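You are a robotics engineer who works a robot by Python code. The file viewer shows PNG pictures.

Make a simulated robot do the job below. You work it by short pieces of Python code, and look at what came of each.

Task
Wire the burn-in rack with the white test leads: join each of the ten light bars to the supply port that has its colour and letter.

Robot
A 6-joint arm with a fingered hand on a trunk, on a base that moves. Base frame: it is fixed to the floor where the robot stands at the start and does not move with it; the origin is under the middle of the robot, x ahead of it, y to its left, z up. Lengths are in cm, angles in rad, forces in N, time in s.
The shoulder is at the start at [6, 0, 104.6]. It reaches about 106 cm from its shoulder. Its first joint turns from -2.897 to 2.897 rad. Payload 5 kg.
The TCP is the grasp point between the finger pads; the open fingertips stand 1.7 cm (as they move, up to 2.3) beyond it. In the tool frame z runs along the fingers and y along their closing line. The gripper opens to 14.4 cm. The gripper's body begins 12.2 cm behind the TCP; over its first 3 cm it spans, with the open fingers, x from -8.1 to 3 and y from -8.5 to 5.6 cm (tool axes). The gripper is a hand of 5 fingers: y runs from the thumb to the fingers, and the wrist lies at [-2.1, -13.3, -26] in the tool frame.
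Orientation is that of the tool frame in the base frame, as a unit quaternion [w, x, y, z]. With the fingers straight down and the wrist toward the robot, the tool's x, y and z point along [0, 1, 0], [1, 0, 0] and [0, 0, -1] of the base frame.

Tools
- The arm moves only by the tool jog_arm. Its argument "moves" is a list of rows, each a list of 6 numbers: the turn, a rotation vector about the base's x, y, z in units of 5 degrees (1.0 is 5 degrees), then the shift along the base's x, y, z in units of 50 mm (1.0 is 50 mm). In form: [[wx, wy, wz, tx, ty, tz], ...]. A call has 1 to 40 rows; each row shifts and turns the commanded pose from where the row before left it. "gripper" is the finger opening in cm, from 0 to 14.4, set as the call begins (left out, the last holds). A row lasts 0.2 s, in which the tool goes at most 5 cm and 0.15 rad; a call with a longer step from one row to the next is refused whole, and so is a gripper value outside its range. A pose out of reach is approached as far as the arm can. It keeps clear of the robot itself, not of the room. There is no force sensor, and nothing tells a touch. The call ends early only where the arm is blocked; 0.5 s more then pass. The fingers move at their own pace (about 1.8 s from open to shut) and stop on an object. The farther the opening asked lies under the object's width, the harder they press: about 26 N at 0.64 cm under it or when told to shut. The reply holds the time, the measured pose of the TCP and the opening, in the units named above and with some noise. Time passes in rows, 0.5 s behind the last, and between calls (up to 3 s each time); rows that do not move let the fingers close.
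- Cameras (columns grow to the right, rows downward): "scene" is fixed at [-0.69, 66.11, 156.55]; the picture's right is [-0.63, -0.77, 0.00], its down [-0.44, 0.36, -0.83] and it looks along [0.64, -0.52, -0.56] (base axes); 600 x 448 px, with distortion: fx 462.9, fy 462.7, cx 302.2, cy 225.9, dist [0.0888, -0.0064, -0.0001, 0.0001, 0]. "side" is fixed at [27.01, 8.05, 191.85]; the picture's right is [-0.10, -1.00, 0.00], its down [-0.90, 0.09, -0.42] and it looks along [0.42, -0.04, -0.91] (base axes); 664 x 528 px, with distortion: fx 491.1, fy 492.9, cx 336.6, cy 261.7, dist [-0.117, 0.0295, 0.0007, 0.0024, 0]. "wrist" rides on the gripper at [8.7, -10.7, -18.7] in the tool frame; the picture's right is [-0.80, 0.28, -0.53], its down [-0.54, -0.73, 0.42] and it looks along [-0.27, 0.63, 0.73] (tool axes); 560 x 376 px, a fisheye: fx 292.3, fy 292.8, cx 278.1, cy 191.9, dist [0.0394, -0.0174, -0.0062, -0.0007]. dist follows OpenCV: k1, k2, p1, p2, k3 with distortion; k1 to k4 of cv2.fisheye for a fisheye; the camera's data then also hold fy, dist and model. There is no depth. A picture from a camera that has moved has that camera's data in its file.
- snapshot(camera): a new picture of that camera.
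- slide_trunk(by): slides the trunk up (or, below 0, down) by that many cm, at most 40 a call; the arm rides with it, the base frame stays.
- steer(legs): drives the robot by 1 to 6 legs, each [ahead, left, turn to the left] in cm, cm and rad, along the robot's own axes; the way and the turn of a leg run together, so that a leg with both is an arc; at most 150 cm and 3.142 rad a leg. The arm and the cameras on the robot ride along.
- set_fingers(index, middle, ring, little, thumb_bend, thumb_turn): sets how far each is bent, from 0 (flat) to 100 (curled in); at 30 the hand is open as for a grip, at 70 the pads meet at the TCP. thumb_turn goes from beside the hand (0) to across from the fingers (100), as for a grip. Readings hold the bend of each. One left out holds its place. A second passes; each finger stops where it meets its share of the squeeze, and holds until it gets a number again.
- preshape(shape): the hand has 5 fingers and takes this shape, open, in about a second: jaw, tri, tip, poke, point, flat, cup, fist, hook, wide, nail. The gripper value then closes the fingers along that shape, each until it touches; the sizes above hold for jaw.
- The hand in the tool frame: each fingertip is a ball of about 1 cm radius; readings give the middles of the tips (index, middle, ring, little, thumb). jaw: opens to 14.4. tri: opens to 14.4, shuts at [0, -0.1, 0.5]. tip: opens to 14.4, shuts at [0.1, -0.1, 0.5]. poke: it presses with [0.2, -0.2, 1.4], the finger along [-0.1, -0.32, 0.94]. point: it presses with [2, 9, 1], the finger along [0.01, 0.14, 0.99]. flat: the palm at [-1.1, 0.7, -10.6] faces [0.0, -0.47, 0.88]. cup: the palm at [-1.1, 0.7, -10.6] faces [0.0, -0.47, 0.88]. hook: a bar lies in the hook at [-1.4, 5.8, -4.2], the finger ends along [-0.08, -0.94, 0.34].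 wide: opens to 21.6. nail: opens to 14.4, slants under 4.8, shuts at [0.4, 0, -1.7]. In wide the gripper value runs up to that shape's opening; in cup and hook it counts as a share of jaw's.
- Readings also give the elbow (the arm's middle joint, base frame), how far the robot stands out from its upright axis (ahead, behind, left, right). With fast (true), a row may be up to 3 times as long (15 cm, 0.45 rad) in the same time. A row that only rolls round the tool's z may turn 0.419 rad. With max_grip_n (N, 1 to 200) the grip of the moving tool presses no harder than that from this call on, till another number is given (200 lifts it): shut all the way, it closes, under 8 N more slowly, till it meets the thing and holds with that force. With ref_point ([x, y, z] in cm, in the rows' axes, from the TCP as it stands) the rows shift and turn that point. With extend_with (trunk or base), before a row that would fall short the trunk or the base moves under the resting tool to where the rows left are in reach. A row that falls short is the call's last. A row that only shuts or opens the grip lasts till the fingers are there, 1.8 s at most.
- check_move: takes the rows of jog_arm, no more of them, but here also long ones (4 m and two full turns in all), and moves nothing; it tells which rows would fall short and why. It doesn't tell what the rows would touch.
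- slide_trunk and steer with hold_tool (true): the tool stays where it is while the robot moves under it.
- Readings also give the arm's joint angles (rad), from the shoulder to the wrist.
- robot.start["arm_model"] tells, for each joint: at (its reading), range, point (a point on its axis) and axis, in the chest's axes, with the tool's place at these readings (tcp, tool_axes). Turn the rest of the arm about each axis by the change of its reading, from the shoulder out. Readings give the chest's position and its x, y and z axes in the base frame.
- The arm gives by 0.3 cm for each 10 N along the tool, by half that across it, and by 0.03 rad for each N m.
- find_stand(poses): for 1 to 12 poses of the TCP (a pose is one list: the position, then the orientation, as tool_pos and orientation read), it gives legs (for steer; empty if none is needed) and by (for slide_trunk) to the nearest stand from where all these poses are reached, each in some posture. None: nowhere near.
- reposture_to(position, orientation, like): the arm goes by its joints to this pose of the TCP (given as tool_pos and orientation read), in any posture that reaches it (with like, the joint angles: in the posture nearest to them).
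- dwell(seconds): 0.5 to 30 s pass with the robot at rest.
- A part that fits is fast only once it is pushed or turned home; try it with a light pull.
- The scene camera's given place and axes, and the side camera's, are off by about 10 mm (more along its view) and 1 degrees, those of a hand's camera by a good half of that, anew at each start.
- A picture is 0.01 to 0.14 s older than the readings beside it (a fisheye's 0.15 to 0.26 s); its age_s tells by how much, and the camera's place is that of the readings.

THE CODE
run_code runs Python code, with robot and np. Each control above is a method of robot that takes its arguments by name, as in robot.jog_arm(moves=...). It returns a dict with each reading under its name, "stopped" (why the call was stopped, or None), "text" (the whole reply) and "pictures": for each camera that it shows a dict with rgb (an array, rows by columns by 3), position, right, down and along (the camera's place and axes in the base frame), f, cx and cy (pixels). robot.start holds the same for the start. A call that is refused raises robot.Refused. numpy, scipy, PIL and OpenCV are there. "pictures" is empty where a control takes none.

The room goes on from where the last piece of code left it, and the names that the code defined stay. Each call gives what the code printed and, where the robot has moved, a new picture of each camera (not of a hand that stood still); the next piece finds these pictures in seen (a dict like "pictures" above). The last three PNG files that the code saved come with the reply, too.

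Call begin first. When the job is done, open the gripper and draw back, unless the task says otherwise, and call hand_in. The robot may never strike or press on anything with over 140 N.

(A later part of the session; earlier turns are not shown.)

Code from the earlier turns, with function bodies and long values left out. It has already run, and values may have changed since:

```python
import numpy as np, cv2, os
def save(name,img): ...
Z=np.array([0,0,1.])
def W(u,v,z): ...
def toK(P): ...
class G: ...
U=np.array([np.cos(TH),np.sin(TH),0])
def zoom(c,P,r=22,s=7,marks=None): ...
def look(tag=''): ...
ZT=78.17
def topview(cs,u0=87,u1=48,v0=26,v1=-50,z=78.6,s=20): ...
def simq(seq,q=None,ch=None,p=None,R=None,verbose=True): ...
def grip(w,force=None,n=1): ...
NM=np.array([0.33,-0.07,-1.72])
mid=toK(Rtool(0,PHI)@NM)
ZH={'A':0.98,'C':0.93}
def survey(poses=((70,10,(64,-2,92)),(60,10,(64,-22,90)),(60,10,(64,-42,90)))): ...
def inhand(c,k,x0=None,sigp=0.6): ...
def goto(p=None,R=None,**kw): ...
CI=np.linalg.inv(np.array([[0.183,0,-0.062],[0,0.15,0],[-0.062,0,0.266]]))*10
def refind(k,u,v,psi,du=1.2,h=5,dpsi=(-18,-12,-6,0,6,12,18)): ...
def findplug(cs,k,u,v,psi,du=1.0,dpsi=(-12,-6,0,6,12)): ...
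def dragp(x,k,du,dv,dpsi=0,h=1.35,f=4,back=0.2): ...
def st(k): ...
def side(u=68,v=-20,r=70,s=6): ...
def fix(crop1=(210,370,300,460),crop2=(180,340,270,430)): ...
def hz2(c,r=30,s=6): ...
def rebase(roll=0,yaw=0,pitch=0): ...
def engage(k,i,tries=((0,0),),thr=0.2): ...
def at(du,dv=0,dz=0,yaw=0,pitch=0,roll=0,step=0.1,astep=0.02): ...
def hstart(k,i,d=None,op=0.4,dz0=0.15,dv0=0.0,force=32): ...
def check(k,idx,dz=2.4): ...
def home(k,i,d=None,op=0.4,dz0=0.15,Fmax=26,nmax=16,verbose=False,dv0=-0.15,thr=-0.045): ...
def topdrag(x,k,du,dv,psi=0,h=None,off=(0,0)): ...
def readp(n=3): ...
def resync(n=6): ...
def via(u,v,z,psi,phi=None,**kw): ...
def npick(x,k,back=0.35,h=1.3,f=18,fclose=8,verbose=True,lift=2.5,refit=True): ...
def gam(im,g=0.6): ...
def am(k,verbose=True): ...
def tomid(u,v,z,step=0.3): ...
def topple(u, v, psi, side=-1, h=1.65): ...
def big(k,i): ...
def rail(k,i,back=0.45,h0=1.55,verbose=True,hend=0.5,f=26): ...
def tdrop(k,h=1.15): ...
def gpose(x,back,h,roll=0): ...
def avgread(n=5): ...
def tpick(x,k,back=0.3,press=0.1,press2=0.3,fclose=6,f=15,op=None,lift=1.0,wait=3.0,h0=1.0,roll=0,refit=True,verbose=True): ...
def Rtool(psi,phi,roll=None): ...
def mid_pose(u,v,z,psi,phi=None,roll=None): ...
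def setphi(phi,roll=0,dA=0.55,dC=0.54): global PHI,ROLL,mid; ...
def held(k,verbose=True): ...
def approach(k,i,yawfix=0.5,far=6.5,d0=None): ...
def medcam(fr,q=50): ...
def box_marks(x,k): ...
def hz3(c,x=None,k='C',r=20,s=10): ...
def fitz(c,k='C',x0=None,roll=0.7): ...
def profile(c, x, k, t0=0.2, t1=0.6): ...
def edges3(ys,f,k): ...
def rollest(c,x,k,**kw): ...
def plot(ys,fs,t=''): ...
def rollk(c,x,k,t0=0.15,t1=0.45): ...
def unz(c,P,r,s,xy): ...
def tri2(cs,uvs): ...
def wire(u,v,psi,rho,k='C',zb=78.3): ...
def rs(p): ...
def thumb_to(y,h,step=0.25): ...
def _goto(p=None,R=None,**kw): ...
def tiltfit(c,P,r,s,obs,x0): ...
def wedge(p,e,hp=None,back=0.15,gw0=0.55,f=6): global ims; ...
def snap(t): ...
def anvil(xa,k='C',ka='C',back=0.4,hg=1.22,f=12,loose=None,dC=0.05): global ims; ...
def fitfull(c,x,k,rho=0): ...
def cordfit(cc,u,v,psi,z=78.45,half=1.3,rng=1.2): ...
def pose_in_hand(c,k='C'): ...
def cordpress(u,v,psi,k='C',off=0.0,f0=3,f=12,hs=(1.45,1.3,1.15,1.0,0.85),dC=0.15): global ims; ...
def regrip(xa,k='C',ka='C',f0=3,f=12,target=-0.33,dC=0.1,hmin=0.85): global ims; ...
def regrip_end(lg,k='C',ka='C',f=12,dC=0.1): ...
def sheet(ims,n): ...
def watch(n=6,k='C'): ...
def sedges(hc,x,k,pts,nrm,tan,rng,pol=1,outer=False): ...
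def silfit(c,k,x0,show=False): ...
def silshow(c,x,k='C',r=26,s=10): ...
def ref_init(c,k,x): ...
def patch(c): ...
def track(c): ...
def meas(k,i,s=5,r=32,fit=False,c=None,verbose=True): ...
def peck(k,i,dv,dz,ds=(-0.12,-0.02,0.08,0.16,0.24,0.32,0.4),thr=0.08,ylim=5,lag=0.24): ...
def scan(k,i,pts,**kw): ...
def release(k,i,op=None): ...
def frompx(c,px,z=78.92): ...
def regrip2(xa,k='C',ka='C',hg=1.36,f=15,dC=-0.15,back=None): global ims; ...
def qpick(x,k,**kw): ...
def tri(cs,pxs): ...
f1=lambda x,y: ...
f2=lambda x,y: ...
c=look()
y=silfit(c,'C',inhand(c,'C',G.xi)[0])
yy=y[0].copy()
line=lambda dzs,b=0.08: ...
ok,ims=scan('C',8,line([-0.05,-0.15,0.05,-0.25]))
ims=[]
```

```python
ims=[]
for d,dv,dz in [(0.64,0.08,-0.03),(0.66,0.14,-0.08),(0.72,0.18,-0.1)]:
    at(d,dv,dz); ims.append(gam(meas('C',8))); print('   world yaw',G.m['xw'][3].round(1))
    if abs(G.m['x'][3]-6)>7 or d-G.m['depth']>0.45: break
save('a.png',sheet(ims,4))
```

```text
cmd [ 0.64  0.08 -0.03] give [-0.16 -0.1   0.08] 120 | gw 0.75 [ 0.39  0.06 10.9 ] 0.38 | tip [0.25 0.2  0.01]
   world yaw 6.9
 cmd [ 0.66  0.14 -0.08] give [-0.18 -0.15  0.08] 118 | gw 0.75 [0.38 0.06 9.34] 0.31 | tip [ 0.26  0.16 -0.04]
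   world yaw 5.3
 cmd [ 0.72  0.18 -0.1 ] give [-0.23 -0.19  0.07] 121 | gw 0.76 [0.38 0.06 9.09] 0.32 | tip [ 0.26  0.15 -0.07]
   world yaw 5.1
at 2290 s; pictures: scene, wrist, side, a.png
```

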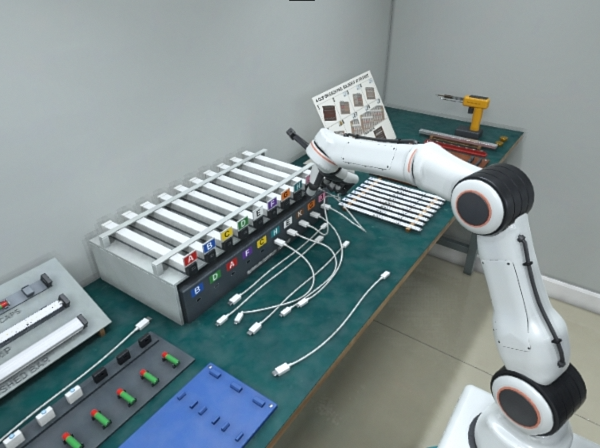

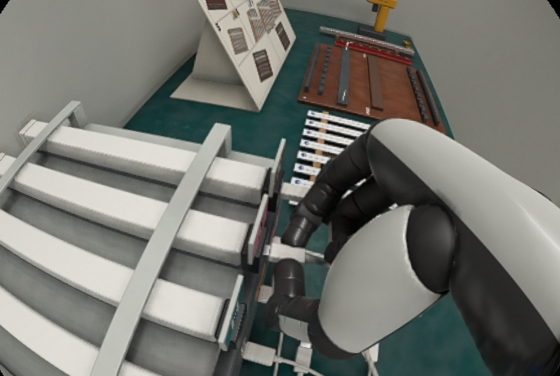

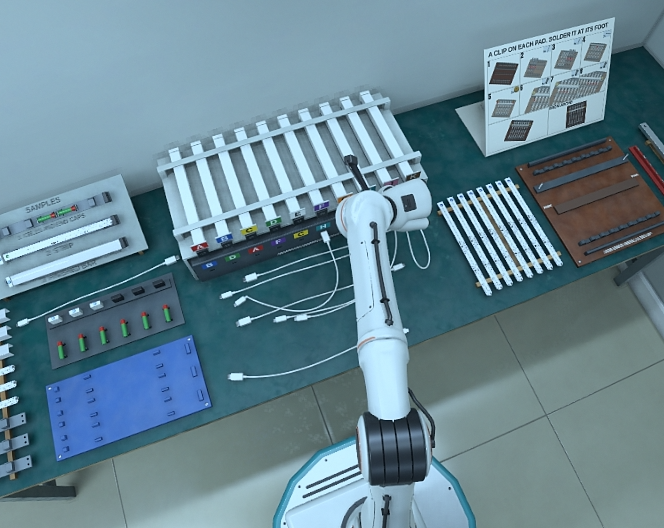

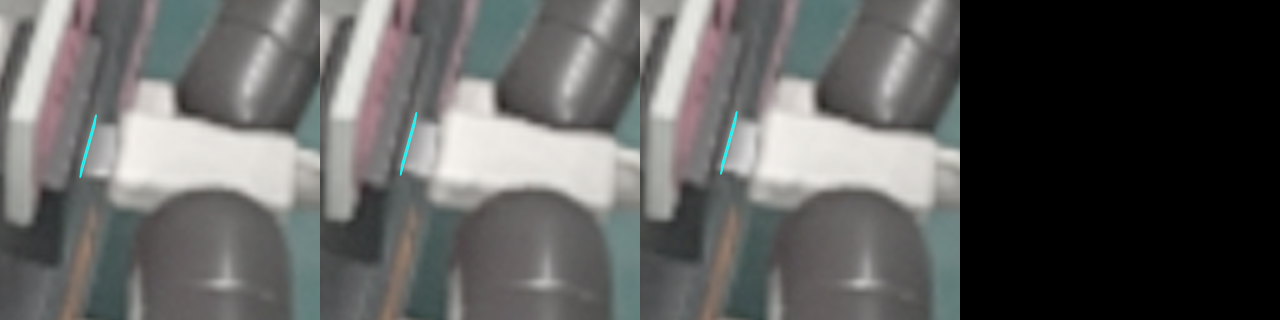

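```python
ims=[]; print(CI.round(0), 'F',(-CI@G.m['give']).round(1))
def st(d,dv,dz,**kw):
    at(d,dv,dz,**kw); k,i=G.cur; im=gam(meas(k,i,verbose=False)); m=G.m
    print('(%.2f %.2f %.2f) depth %.2f tip(%.2f %.2f) yaw h%.1f w%.1f pos(%.2f %.2f) F'%(d,dv,dz,m['depth'],m['off'][1],m['off'][2],m['x'][3],m['xw'][3],m['x'][0]-mid[0],m['x'][1]-mid[1]),(-CI@m['give']).round(0),m['c']['gw']); return im
G.cur=('C',8)
for d,dv,dz in [(0.68,0.12,-0.2),(0.70,0.12,-0.3),(0.74,0.12,-0.38)]:
    ims.append(st(d,dv,dz))
    if abs(G.m['x'][3]-6)>7 or d-G.m['depth']>0.48: break
save('a.png',sheet(ims,4))
```

```text
[[59.  0. 14.]
 [ 0. 67.  0.]
 [14.  0. 41.]] F [12.9 12.5  0.3]
(0.68 0.12 -0.20) depth 0.30 tip(0.14 -0.11) yaw h9.1 w5.1 pos(0.38 0.05) F [ 7.  9. -3.] 0.76
(0.70 0.12 -0.30) depth 0.32 tip(0.13 -0.17) yaw h8.1 w4.1 pos(0.38 0.04) F [ 7.  7. -5.] 0.81
(0.74 0.12 -0.38) depth 0.30 tip(0.15 -0.25) yaw h8.7 w4.7 pos(0.38 0.03) F [10.  6. -4.] 0.82
at 2293 s; pictures: scene, wrist, side, a.png
```

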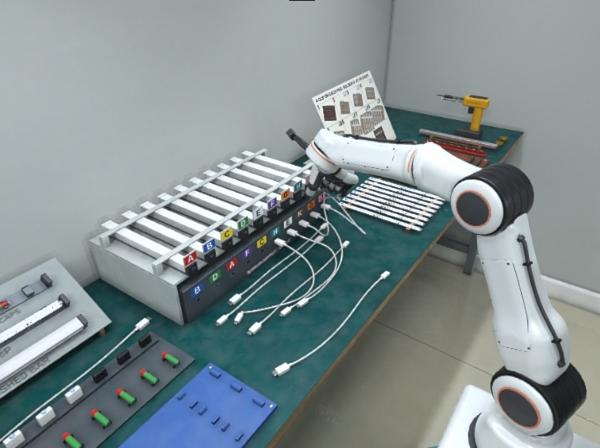

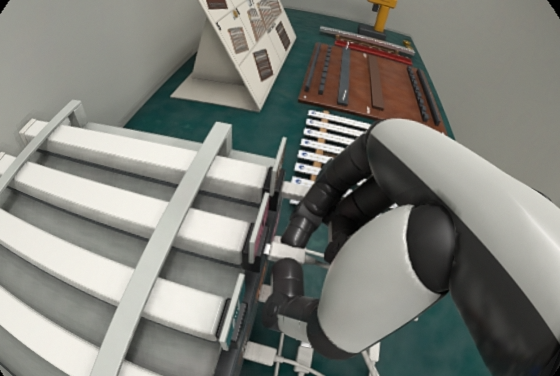

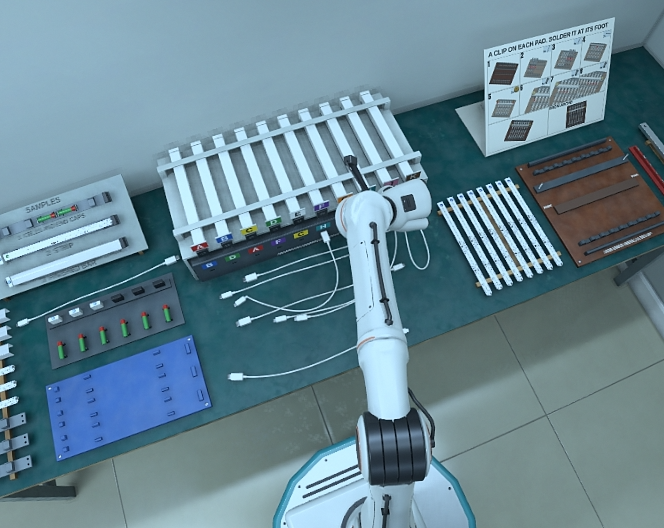

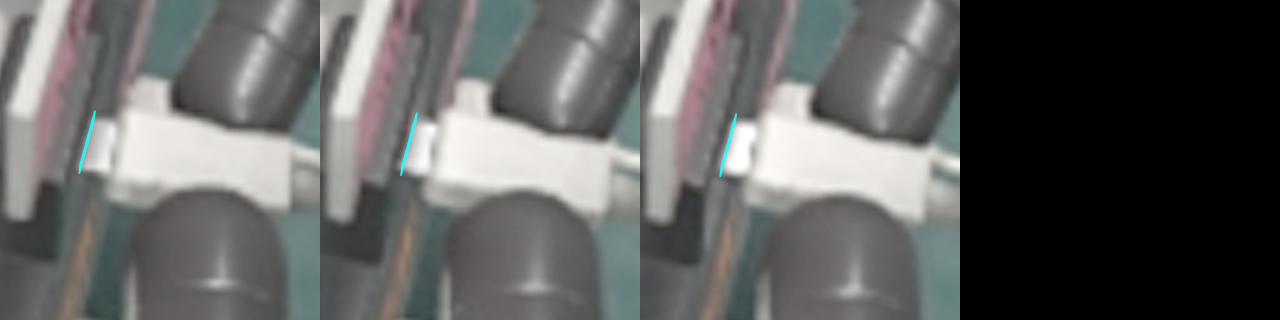

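```python
ims=[]
def sf():
    c=G.m['c']; y=silfit(c,'C',G.m['x']-np.array([0.1,0,0,0,0,0])); print('    sil',(y[0]-np.r_[mid,0,0,0])[[0,1,3]].round(2),y[1:])
sf()
for d,dv,dz in [(0.74,0.04,-0.25),(0.80,0.02,-0.18),(0.86,0.02,-0.12),(0.9,0.02,-0.02)]:
    ims.append(st(d,dv,dz)); sf()
    if abs(G.m['x'][3]-6)>7 or d-G.m['depth']>0.58: break
save('a.png',sheet(ims,4))
```

```text
sil [0.31 0.01 3.78] ((16, 4, 9), np.float64(0.2), np.float64(-0.05))
(0.74 0.04 -0.25) depth 0.32 tip(0.07 -0.20) yaw h6.5 w2.5 pos(0.37 0.04) F [10.  2. -1.] 0.82
    sil [0.28 0.02 4.7 ] ((16, 4, 9), np.float64(0.24), np.float64(-0.05))
(0.80 0.02 -0.18) depth 0.32 tip(0.07 -0.16) yaw h6.4 w2.4 pos(0.38 0.05) F [14.  1.  1.] 0.82
    sil [0.3  0.03 4.97] ((16, 4, 9), np.float64(0.23), np.float64(-0.03))
(0.86 0.02 -0.12) depth 0.47 tip(0.11 -0.10) yaw h6.9 w2.9 pos(0.37 0.04) F [ 8. -1. -0.] 0.81
    sil [0.34 0.03 4.84] ((16, 4, 8), np.float64(0.23), np.float64(-0.03))
(0.90 0.02 -0.02) depth 0.53 tip(0.09 -0.03) yaw h6.2 w2.3 pos(0.38 0.05) F [ 8. -0.  1.] 0.81
    sil [0.38 0.04 6.19] ((16, 4, 9), np.float64(0.28), np.float64(-0.04))
at 2295 s; pictures: scene, wrist, side, a.png
```

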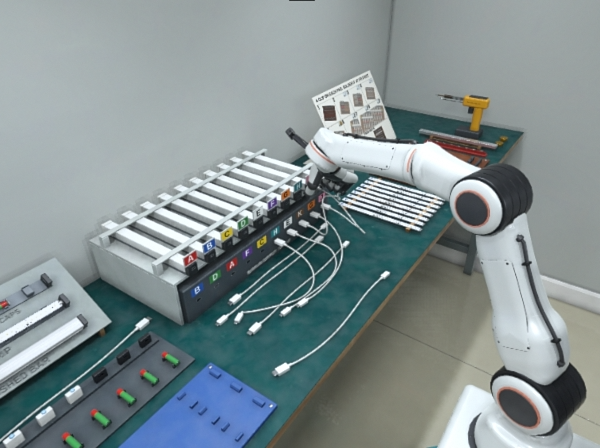

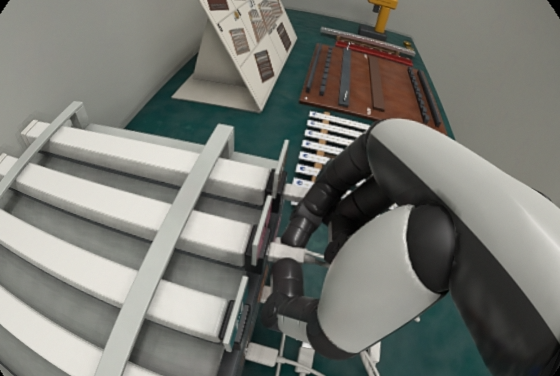

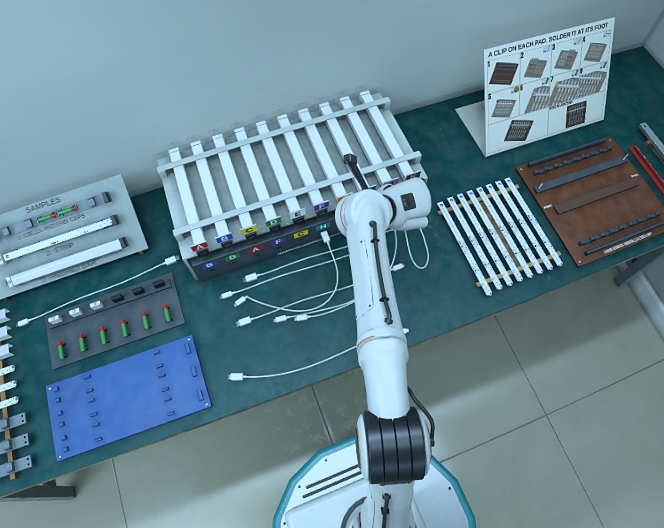

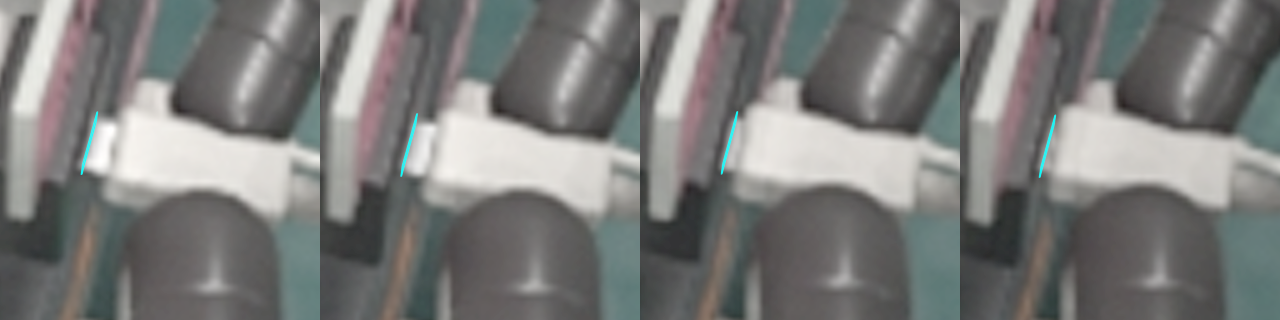

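```python
ims=[]
for d,dv,dz in [(0.98,0.02,-0.02),(1.06,0.02,-0.02),(1.14,0.02,-0.02)]:
    ims.append(st(d,dv,dz))
    if (-CI@G.m['give'])[0]>19: break
act=toK(G.cp-G.p0)+G.m['give']; at(act[0]-0.02,act[1],act[2]); ims.append(release('C',8))
ims+=home('C',8,op=0.2,dz0=0.0,dv0=-0.05,Fmax=23)
save('a.png',sheet([cv2.resize(i,(320,320)) for i in ims],5))
```

```text
(0.98 0.02 -0.02) depth 0.53 tip(0.08 -0.04) yaw h6.3 w2.3 pos(0.38 0.05) F [13.  0.  2.] 0.81
(1.06 0.02 -0.02) depth 0.60 tip(0.06 -0.02) yaw h6.2 w2.2 pos(0.38 0.05) F [14.  1.  2.] 0.81
(1.14 0.02 -0.02) depth 0.63 tip(0.09 -0.01) yaw h6.4 w2.4 pos(0.38 0.07) F [16.  0.  2.] 0.82
released C 8 [-0.05 -0.   -0.01  0.82 -1.3   0.9 ] 45 0.49 loc 23
 gw 0.0 mid [-3.91 -0.04  0.08] off [-0.07  0.01 -0.03] F [0. 0. 0.] plug [-0.03 -0.04  1.06 -2.58] 41
home [(13, -0.05, 1), (18, -0.04, 2), (22, -0.04, 2)]
 gw 1.18 mid [-4.86 -0.04  2.6 ] off [-0.06  0.01 -0.21] F [0. 0. 0.] plug [-0.04  0.03  0.16 -0.82] 43
HOMED C 8 [-0.04  0.03  0.16 -0.82]
at 2313 s; pictures: scene, wrist, side, a.png
```

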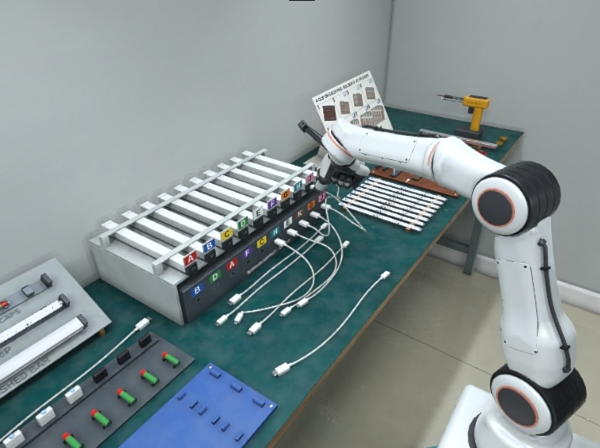

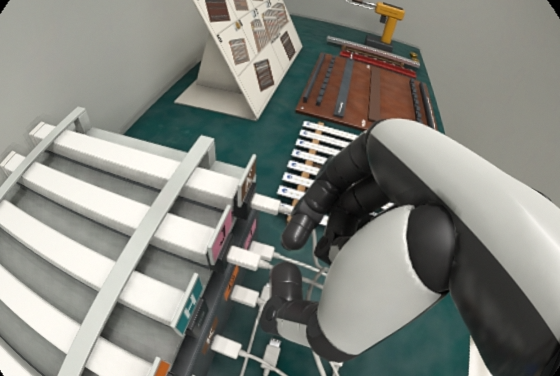

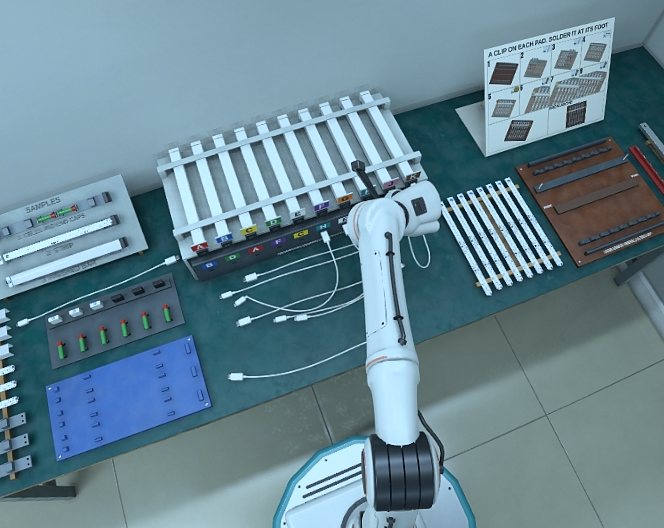

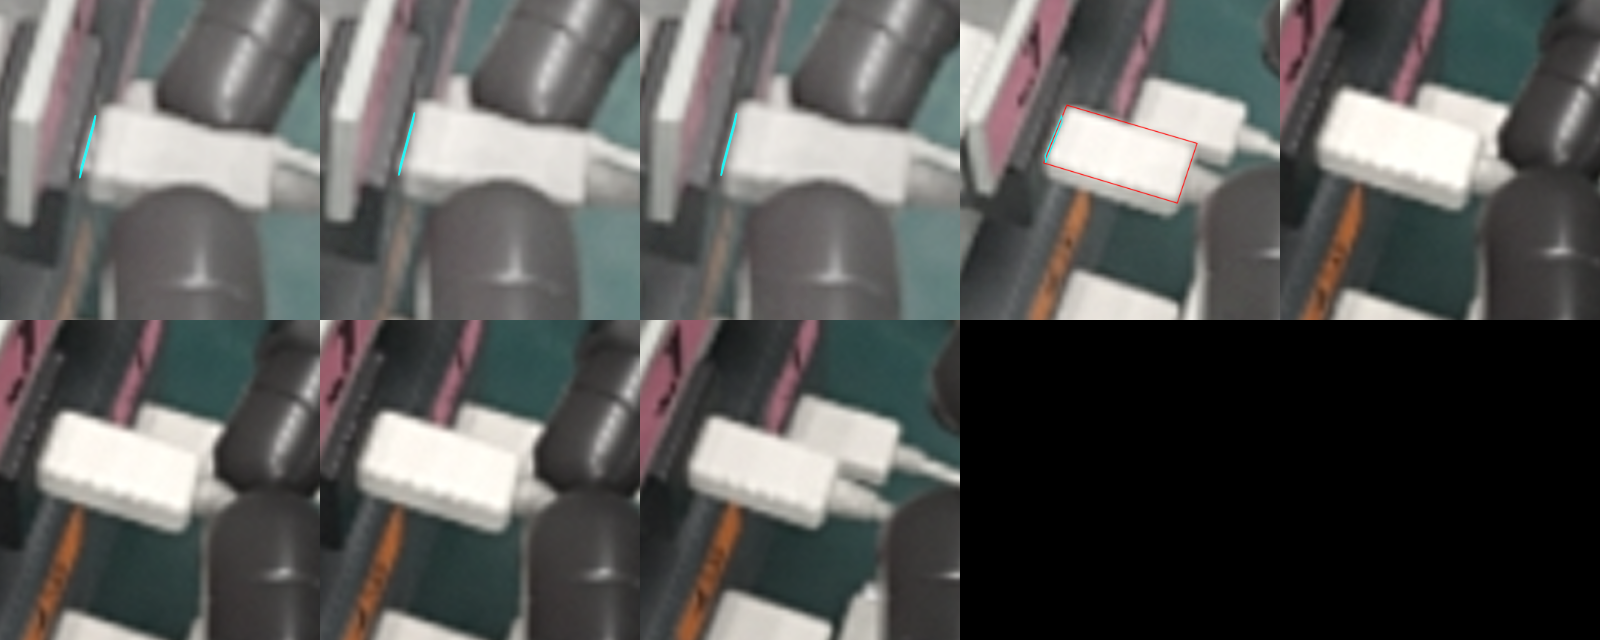

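```python
goto(G.cp+3*Z-1*U,step=1.5); via(68,-30,101,10,step=2.5,grip=2.6,force=20)
cs=survey(((60,10,(62,-28,99)),(70,10,(62,-10,93)),(75,10,(64,4,90))))
save('a.png',topview(cs))
```

```text
at 2322 s; pictures: scene, wrist, side, a.png
```

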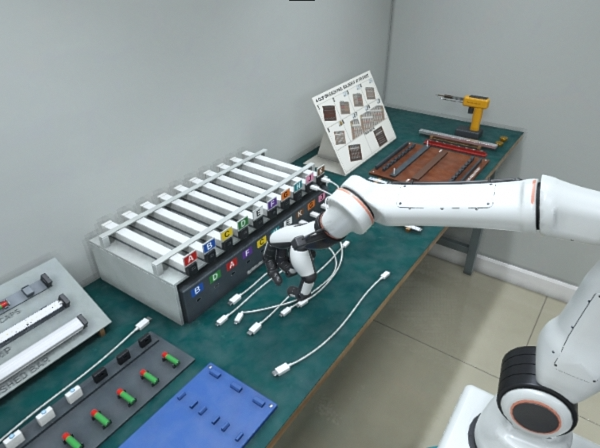

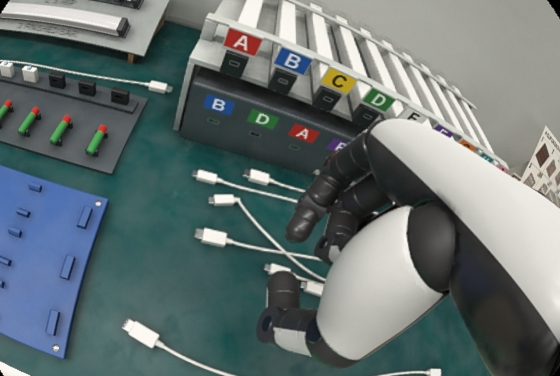

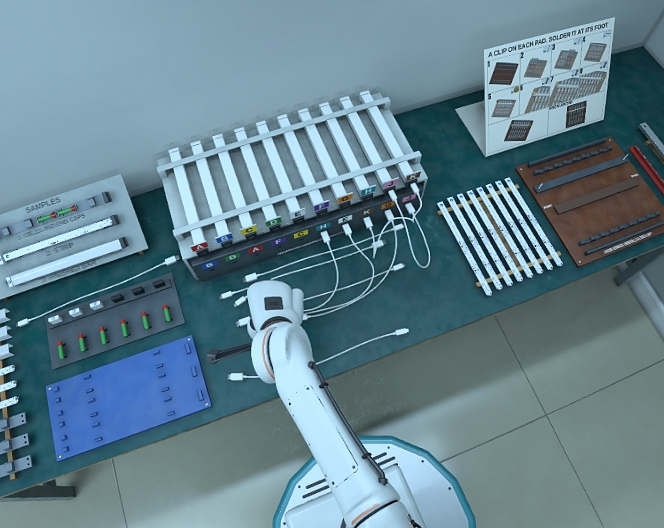

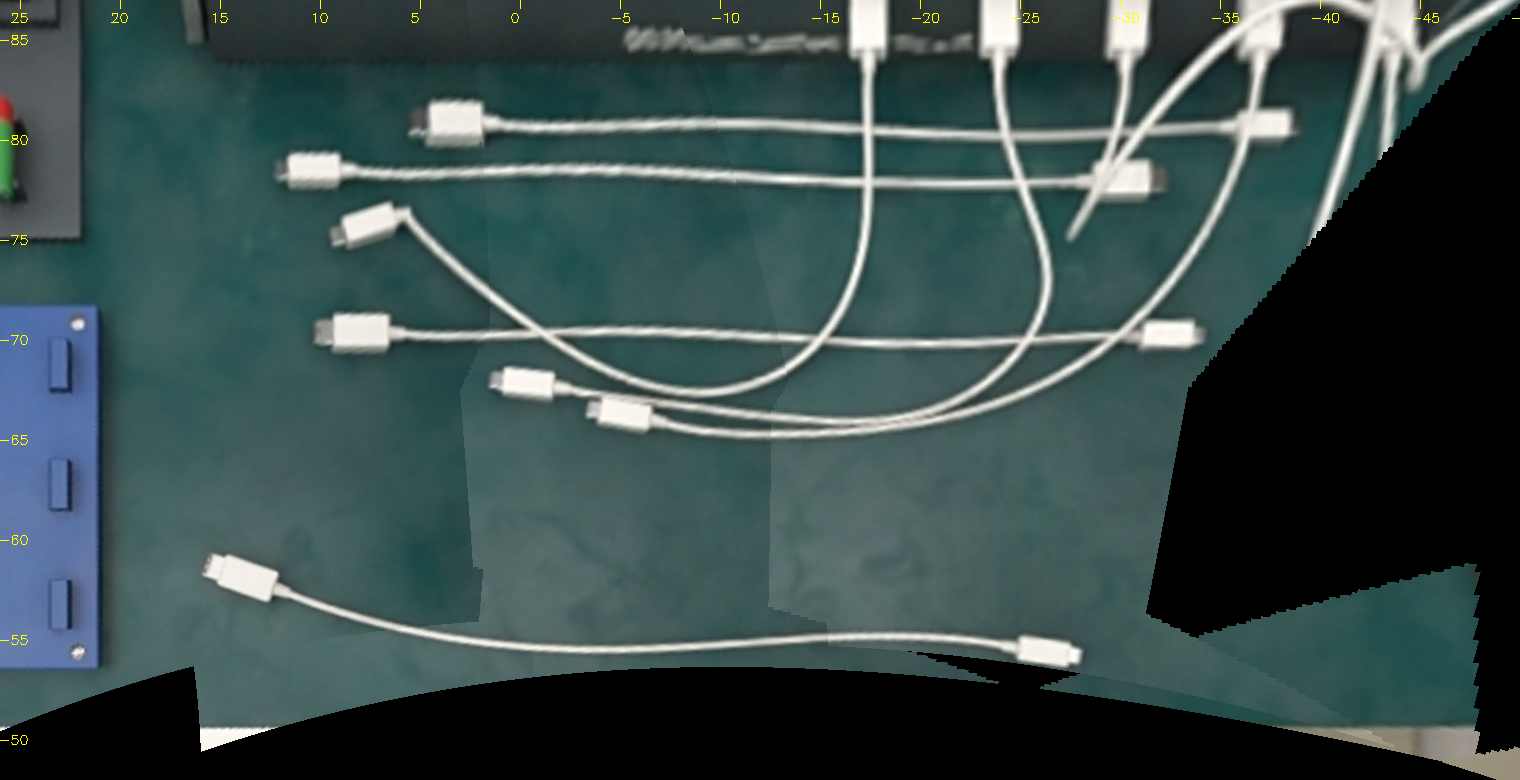

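```python
xe=findplug(cs,'C',67.8,-0.4,86); xg=findplug(cs,'C',66.3,-5.2,82)
xh=findplug(cs,'C',75.7,7.3,108,dpsi=(-12,-6,0,6,12))
xh2,im=refind('C',xh[0],xh[1],xh[3],du=0.8,dpsi=(-8,-4,0,4,8))
c=G.fc
print(rollk(c,xh2,'C'))
save('a.png',sheet([im,zoom(c,W(*xh2[:3]),30,7)],2))
import dis
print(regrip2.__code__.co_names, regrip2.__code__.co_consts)
```

```text
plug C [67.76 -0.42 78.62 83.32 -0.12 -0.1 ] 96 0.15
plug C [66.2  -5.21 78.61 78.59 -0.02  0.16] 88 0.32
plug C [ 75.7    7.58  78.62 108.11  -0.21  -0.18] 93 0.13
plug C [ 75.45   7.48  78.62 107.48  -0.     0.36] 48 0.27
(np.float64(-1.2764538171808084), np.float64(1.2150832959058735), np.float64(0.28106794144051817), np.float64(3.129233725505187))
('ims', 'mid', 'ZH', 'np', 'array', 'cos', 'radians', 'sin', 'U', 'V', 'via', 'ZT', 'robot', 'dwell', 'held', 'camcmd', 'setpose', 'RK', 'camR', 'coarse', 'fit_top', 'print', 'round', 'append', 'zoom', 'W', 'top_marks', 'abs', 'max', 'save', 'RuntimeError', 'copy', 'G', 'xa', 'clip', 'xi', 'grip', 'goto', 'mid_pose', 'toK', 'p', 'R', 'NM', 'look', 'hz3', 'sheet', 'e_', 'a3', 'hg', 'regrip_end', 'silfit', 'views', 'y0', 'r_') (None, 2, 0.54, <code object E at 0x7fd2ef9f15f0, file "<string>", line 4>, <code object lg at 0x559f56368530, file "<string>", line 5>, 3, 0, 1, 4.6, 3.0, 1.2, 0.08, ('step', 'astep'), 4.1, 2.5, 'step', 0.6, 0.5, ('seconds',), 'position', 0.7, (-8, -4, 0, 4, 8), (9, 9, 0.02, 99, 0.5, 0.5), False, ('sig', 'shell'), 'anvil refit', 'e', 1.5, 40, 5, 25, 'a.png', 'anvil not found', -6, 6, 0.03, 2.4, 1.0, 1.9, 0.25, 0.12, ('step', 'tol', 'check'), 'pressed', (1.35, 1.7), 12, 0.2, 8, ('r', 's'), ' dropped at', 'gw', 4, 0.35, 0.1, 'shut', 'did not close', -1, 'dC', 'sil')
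at 2324 s; pictures: scene, wrist, side, a.png
```

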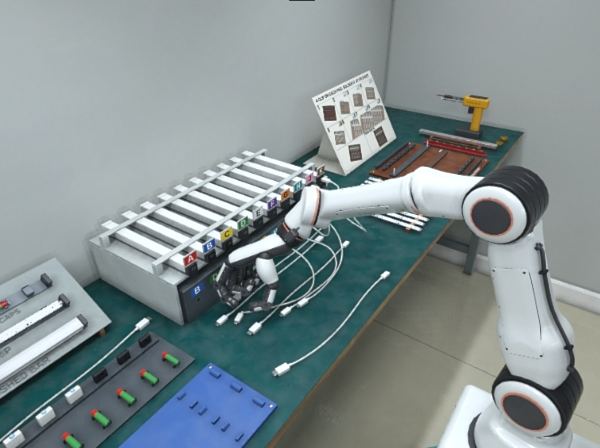

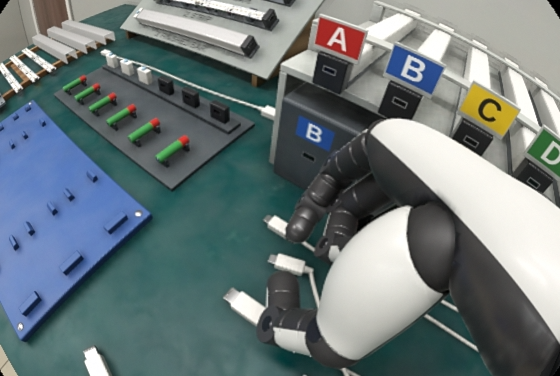

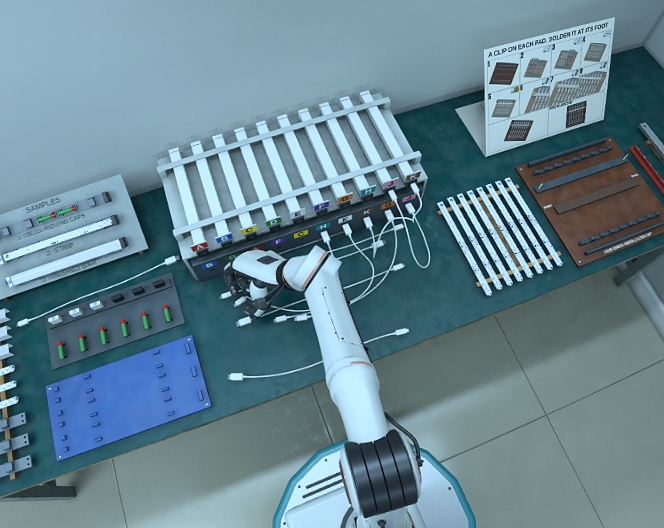

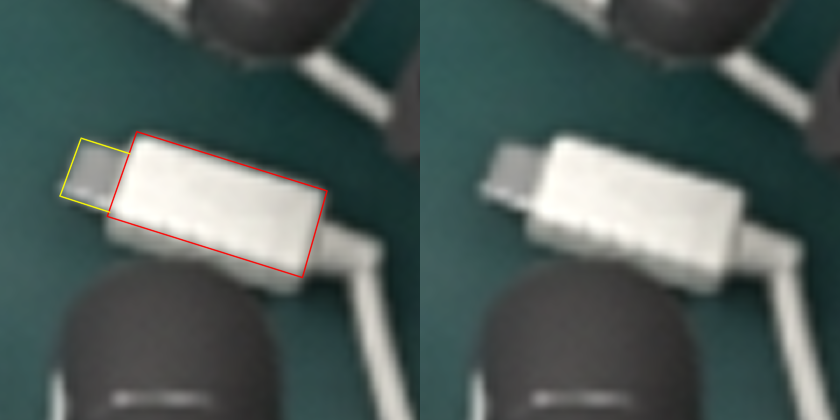

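```python
y=dragp(xh2,'C',-1.5,9.5,-7)
x,im=refind('C',y[0],y[1]-0.4,y[3],du=1.3)
c=G.fc; print(rollk(c,x,'C'))
save('a.png',sheet([im,zoom(c,W(*x[:3]),30,7)],2))
```

```text
drag gw 0.65 0.58
plug C [ 73.95  16.92  78.62 100.12  -0.     0.22] 48 0.19
(np.float64(-1.8736791243400432), np.float64(1.2374394772965873), np.float64(0.2880123734498029), np.float64(1.657108456143983))
at 2336 s; pictures: scene, wrist, side, a.png
```

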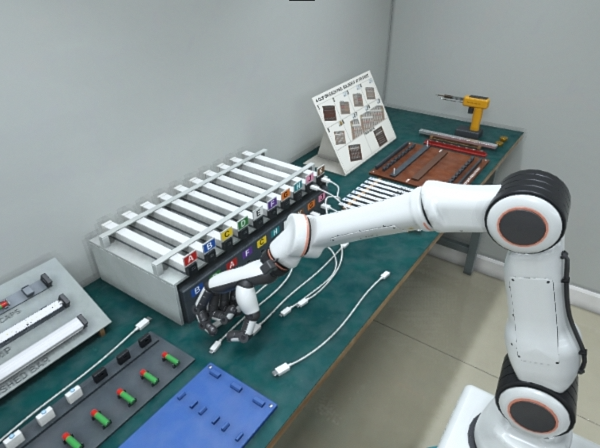

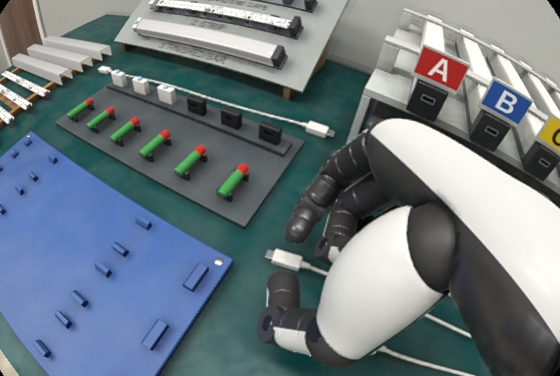

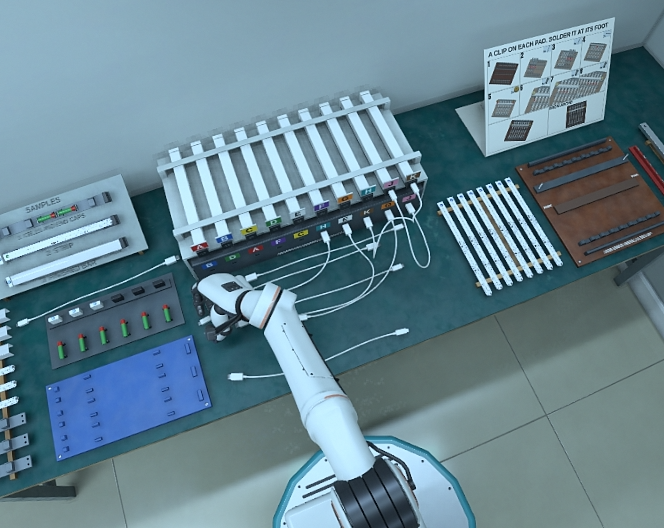

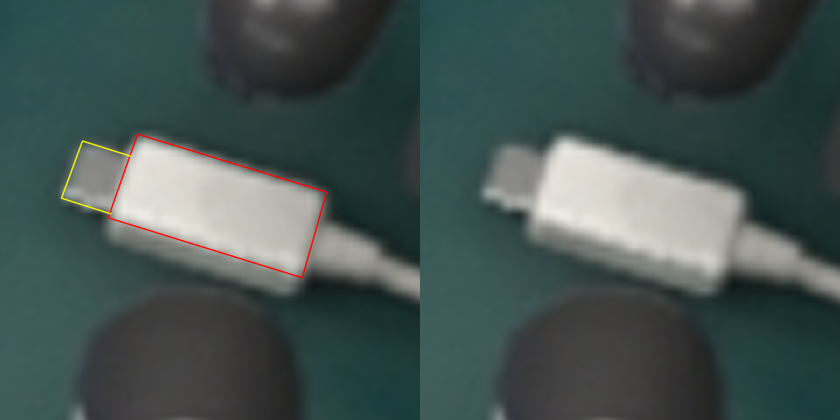

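```python
ims=qpick(x,'C',back=0.35,lift=2.2)
z=toK(G.cp+G.cR@NM)[2]; print(z-ZT)
via(69,9,z+0.3,92,step=1.2,astep=0.08); c=held('C')
save('a.png',sheet(list(ims or [])+[hz3(c)],3))
```

```text
e [ 0.05  0.06 -0.1 ] refit [-0.03  0.08 -0.   -0.22  0.01  0.18] 37 0.16
  held gw 0.66 rel [0.34 0.26] yaw 1.3 27
3.300222273498548
  held gw 0.66 rel [0.35 0.26] yaw 1.1 24
Traceback (most recent call last):
  File "code277", line 4, in <module>
    save('a.png',sheet(list(ims or [])+[hz3(c)],3))
                 ~~~~~^^^^^^^^^^^^^^^^^^^^^^^^^^^^
  File "code234", line 4, in sheet
    H=max(i.shape[0] for i in ims); Wd=max(i.shape[1] for i in ims); o=[]
  File "code234", line 4, in <genexpr>
    H=max(i.shape[0] for i in ims); Wd=max(i.shape[1] for i in ims); o=[]
          ^^^^^^^
AttributeError: 'str' object has no attribute 'shape'
at 2347 s; pictures: scene, wrist, side
```

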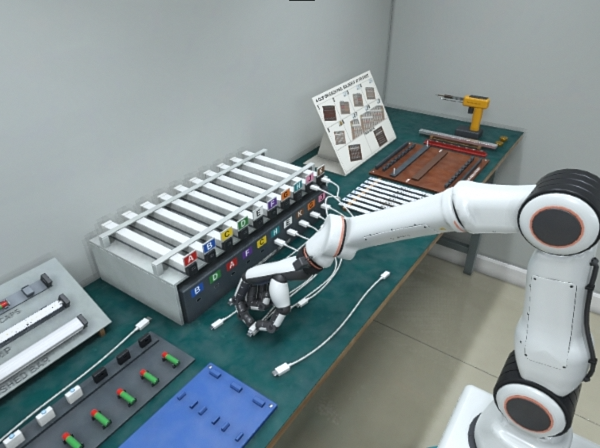

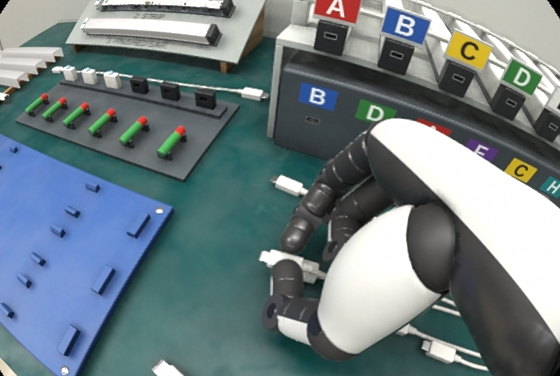

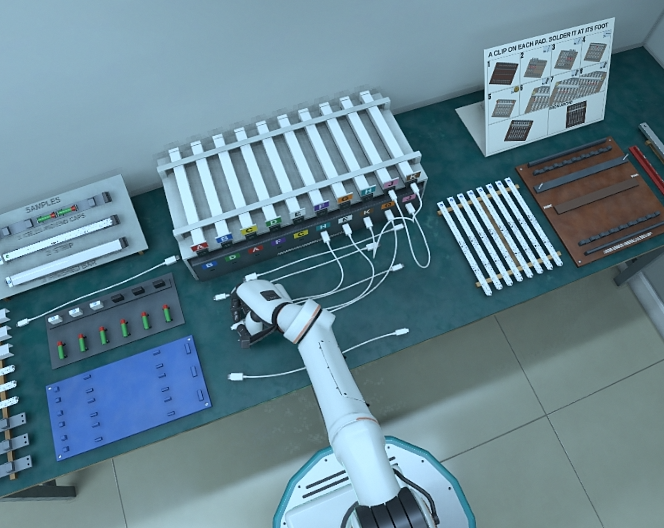

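```python
via(67.6,0,ZT+3.2,84,step=1.2,astep=0.08); c=held('C')
r=regrip2(xe,hg=1.33)
print(G.y0, ZH['C']-mid[2], G.xa)
```

```text
held gw 0.61 rel [0.35 0.19] yaw 1.1 28
  held gw 0.61 rel [0.35 0.19] yaw 1.3 25
anvil refit [-0.03  0.01 -0.    0.29  0.    0.51] 47 0.23 e [0.   0.05 0.05]
 pressed gw 0.72 h 1.91 rel [ 0.39  0.09 -0.54] yaw 2.4 29
 dropped at 1.7 1.81 1.45
 shut gw 0.93 h 1.44 rel [ 0.38 -0.24 -0.54] yaw -0.9 30
 lift gw 0.65 h 3.11 rel [0.41 0.05 0.11] yaw 2.6 29
anvil after [-0.15  0.   -0.01  0.35 -0.06  0.52] 47 0.21
 firm gw 0.77 h 3.10 rel [ 0.38 -0.    0.11] yaw 3.5 25
full [ 0.37 -0.02  0.11  3.62 -5.94  0.02] [4 9 5] [ 4.4   1.16  0.36 14.62]
dC -0.11 sil [0.4  0.1  0.11 1.14 0.   0.  ]
[-0.115  0.168  1.785  1.139  0.     0.   ] 0.11135488563116791 [67.576 -0.403 78.614 83.965 -0.183  0.931]
at 2366 s; pictures: scene, wrist, side
```

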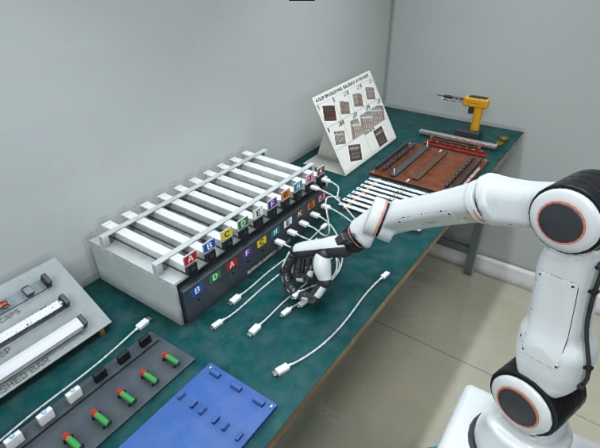

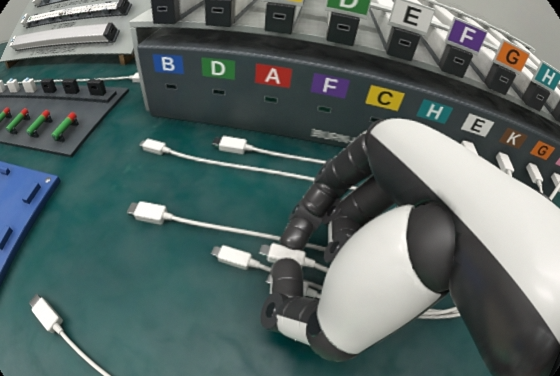

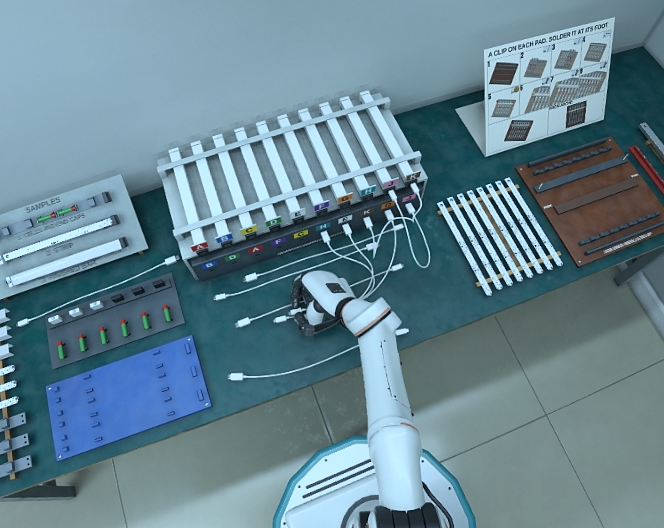

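```python
save('b.png',hz3(look()))
```

```text
at 2366 s; pictures: b.png
```

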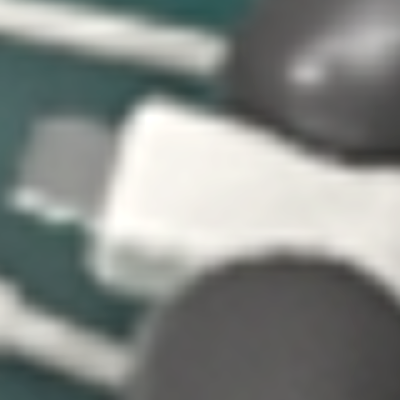

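```python
mp=mid_pose
seq=[mp(61,0,81.5,100),mp(61,0,79.5,108),mp(63,0,86,108),mp(64,0,88,48),mp(64,0,88,-12),mp(61,0,83,-72),mp(61,0,79.2,-72),mp(58,-12,82,-25),mp(56,-25,82,25),mp(60,-36,82,80),mp(60,-36,79.3,80),mp(62,-34,86,25),mp(62,-34,86,-35),mp(60,-36,83,-95),mp(60,-36,79.2,-95),mp(55,-22,81.3,-98),mp(54.3,-26.3,79.5,-98),mp(58,-28,86,-60),mp(66,-29,93,-20),mp(78,-29,93,0)]
print(simq(seq))
```

```text
[60.979  0.52  79.826] [ 0.33  -0.088  0.     2.245  0.756  0.944 -1.229] E 0.00 marg 0.32 q6min 0.78 wrist [ 50.323 -15.636 101.797]
[60.907  0.512 77.826] [ 0.345  0.013  0.     2.193  0.734  1.041 -1.402] E 0.00 marg 0.35 q6min 0.99 wrist [ 52.603 -16.97   99.797]
[62.907  0.512 84.326] [ 0.329 -0.021  0.     2.055  0.598  1.148 -1.251] E 0.00 marg 0.42 q6min 1.08 wrist [ 54.603 -16.97  106.297]
[64.397  0.337 86.326] [-0.084 -0.371  0.     2.326 -0.596  0.533  1.209] E 0.00 marg 0.24 q6min 0.45 wrist [ 45.105  -1.213 108.297]
[64.49  -0.176 86.326] [-0.46   0.012  0.     1.966 -1.293  1.648  2.185] E 0.00 marg 0.24 q6min 0.62 wrist [ 53.502  15.757 108.297]
[61.093 -0.512 81.326] [-0.352  0.461  0.     1.507 -1.269  2.397  2.479] E 0.00 marg 0.47 q6min 1.73 wrist [ 69.397  16.97  103.297]
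[61.093 -0.512 77.526] [-0.352  0.498  0.     1.549 -1.172  2.265  2.598] E 0.00 marg 0.40 q6min 2.27 wrist [69.397 16.97  99.497]
[ 58.438 -12.282  80.326] [-0.251 -0.077  0.     2.22  -1.264  1.515  2.372] E 0.00 marg 0.35 q6min 1.52 wrist [ 51.316   5.715 102.297]
[ 56.497 -24.845  80.326] [ 0.575 -0.398  0.     2.503 -0.144  0.288  0.74 ] E 0.00 marg 0.04 q6min 0.29 wrist [ 38.133 -18.734 102.297]
[ 60.159 -35.504  80.326] [ 0.986  0.294  0.     1.774  0.553  1.266 -1.427] E 0.00 marg 0.10 q6min 0.31 wrist [ 44.619 -47.041 102.297]
[ 60.159 -35.504  77.626] [ 0.986  0.325  0.     1.802  0.595  1.221 -1.467] E 0.00 marg 0.76 q6min 1.22 wrist [ 44.619 -47.041  99.597]
[ 62.497 -33.845  84.326] [ 0.696 -0.141  0.     2.178  0.121  0.376  0.357] E 0.00 marg 0.39 q6min 0.38 wrist [ 44.133 -27.734 106.297]
[ 62.383 -34.353  84.326] [ 0.268  0.067  0.     1.955 -1.253  1.329  2.132] E 0.00 marg 0.37 q6min 0.37 wrist [ 58.494 -15.394 106.297]
[ 59.885 -36.508  81.326] [ 0.335  0.574  0.     1.336 -1.37   2.283  2.282] E 0.00 marg 0.58 q6min 1.42 wrist [ 74.36  -23.66  103.297]
[ 59.885 -36.508  77.526] [ 0.335  0.607  0.     1.38  -1.292  2.174  2.391] E 0.00 marg 0.61 q6min 2.17 wrist [ 74.36  -23.66   99.497]
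[ 54.859 -22.501  79.626] [ 0.13   0.392  0.     1.653 -1.184  2.255  2.579] E 0.00 marg 0.42 q6min 2.18 wrist [ 69.986 -10.429 101.597]
[ 54.159 -26.801  77.826] [ 0.209  0.41   0.     1.674 -1.167  2.153  2.593] E 0.00 marg 0.41 q6min 2.15 wrist [ 69.286 -14.729  99.797]
[ 58.197 -28.482  84.326] [ 0.13   0.151  0.     1.855 -1.295  1.831  2.287] E 0.00 marg 0.46 q6min 1.83 wrist [ 62.685  -9.655 106.297]
[ 66.461 -29.242  91.326] [ 0.195 -0.025  0.     1.882 -1.192  1.299  1.875] E 0.00 marg 0.68 q6min 1.30 wrist [ 57.797 -11.935 113.297]
[ 78.516 -29.07   91.326] [ 0.247  0.177  0.     1.648 -0.998  0.992  1.616] E 0.00 marg 0.72 q6min 0.99 wrist [ 64.456 -15.77  113.297]
False
at 2366 s; pictures: none, as the robot has not moved
```

```python
def setdown(u,v,psi,k='C',h=1.1,up=4):
    via(u,v,ZT+2.6,psi,step=1.2,astep=0.08); e=toK(G.p+G.R@NM-G.cp-G.cR@NM); via(u,v,ZT+h-e[2]*0.7,psi,step=0.4,tol=1.2)
    wd={'A':1.6,'C':1.25}[k]; grip(wd+0.1,12,3); grip(wd+0.9,20,2); goto(G.cp+1.5*Z,step=0.7); goto(G.cp+(up-1.5)*Z,step=1.5)
via(64,0,ZT+3.3,95,step=1.2,astep=0.08); held('C')
setdown(61,2,108)
x,im=refind('C',60.9,2.4,108,du=1.2)
c=G.fc; print(rollk(c,x,'C'))
save('a.png',sheet([im,zoom(c,W(*x[:3]),30,7)],2))
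```

```text
held gw 0.77 rel [ 0.38 -0.01] yaw 3.6 28
plug C [61.03  2.58 78.62 96.28  0.03  0.22] 47 0.17
(np.float64(-1.9871315245564567), np.float64(1.2352514018440481), np.float64(0.28337281249854096), np.float64(1.6758739413074495))
at 2376 s; pictures: scene, wrist, side, a.png
```

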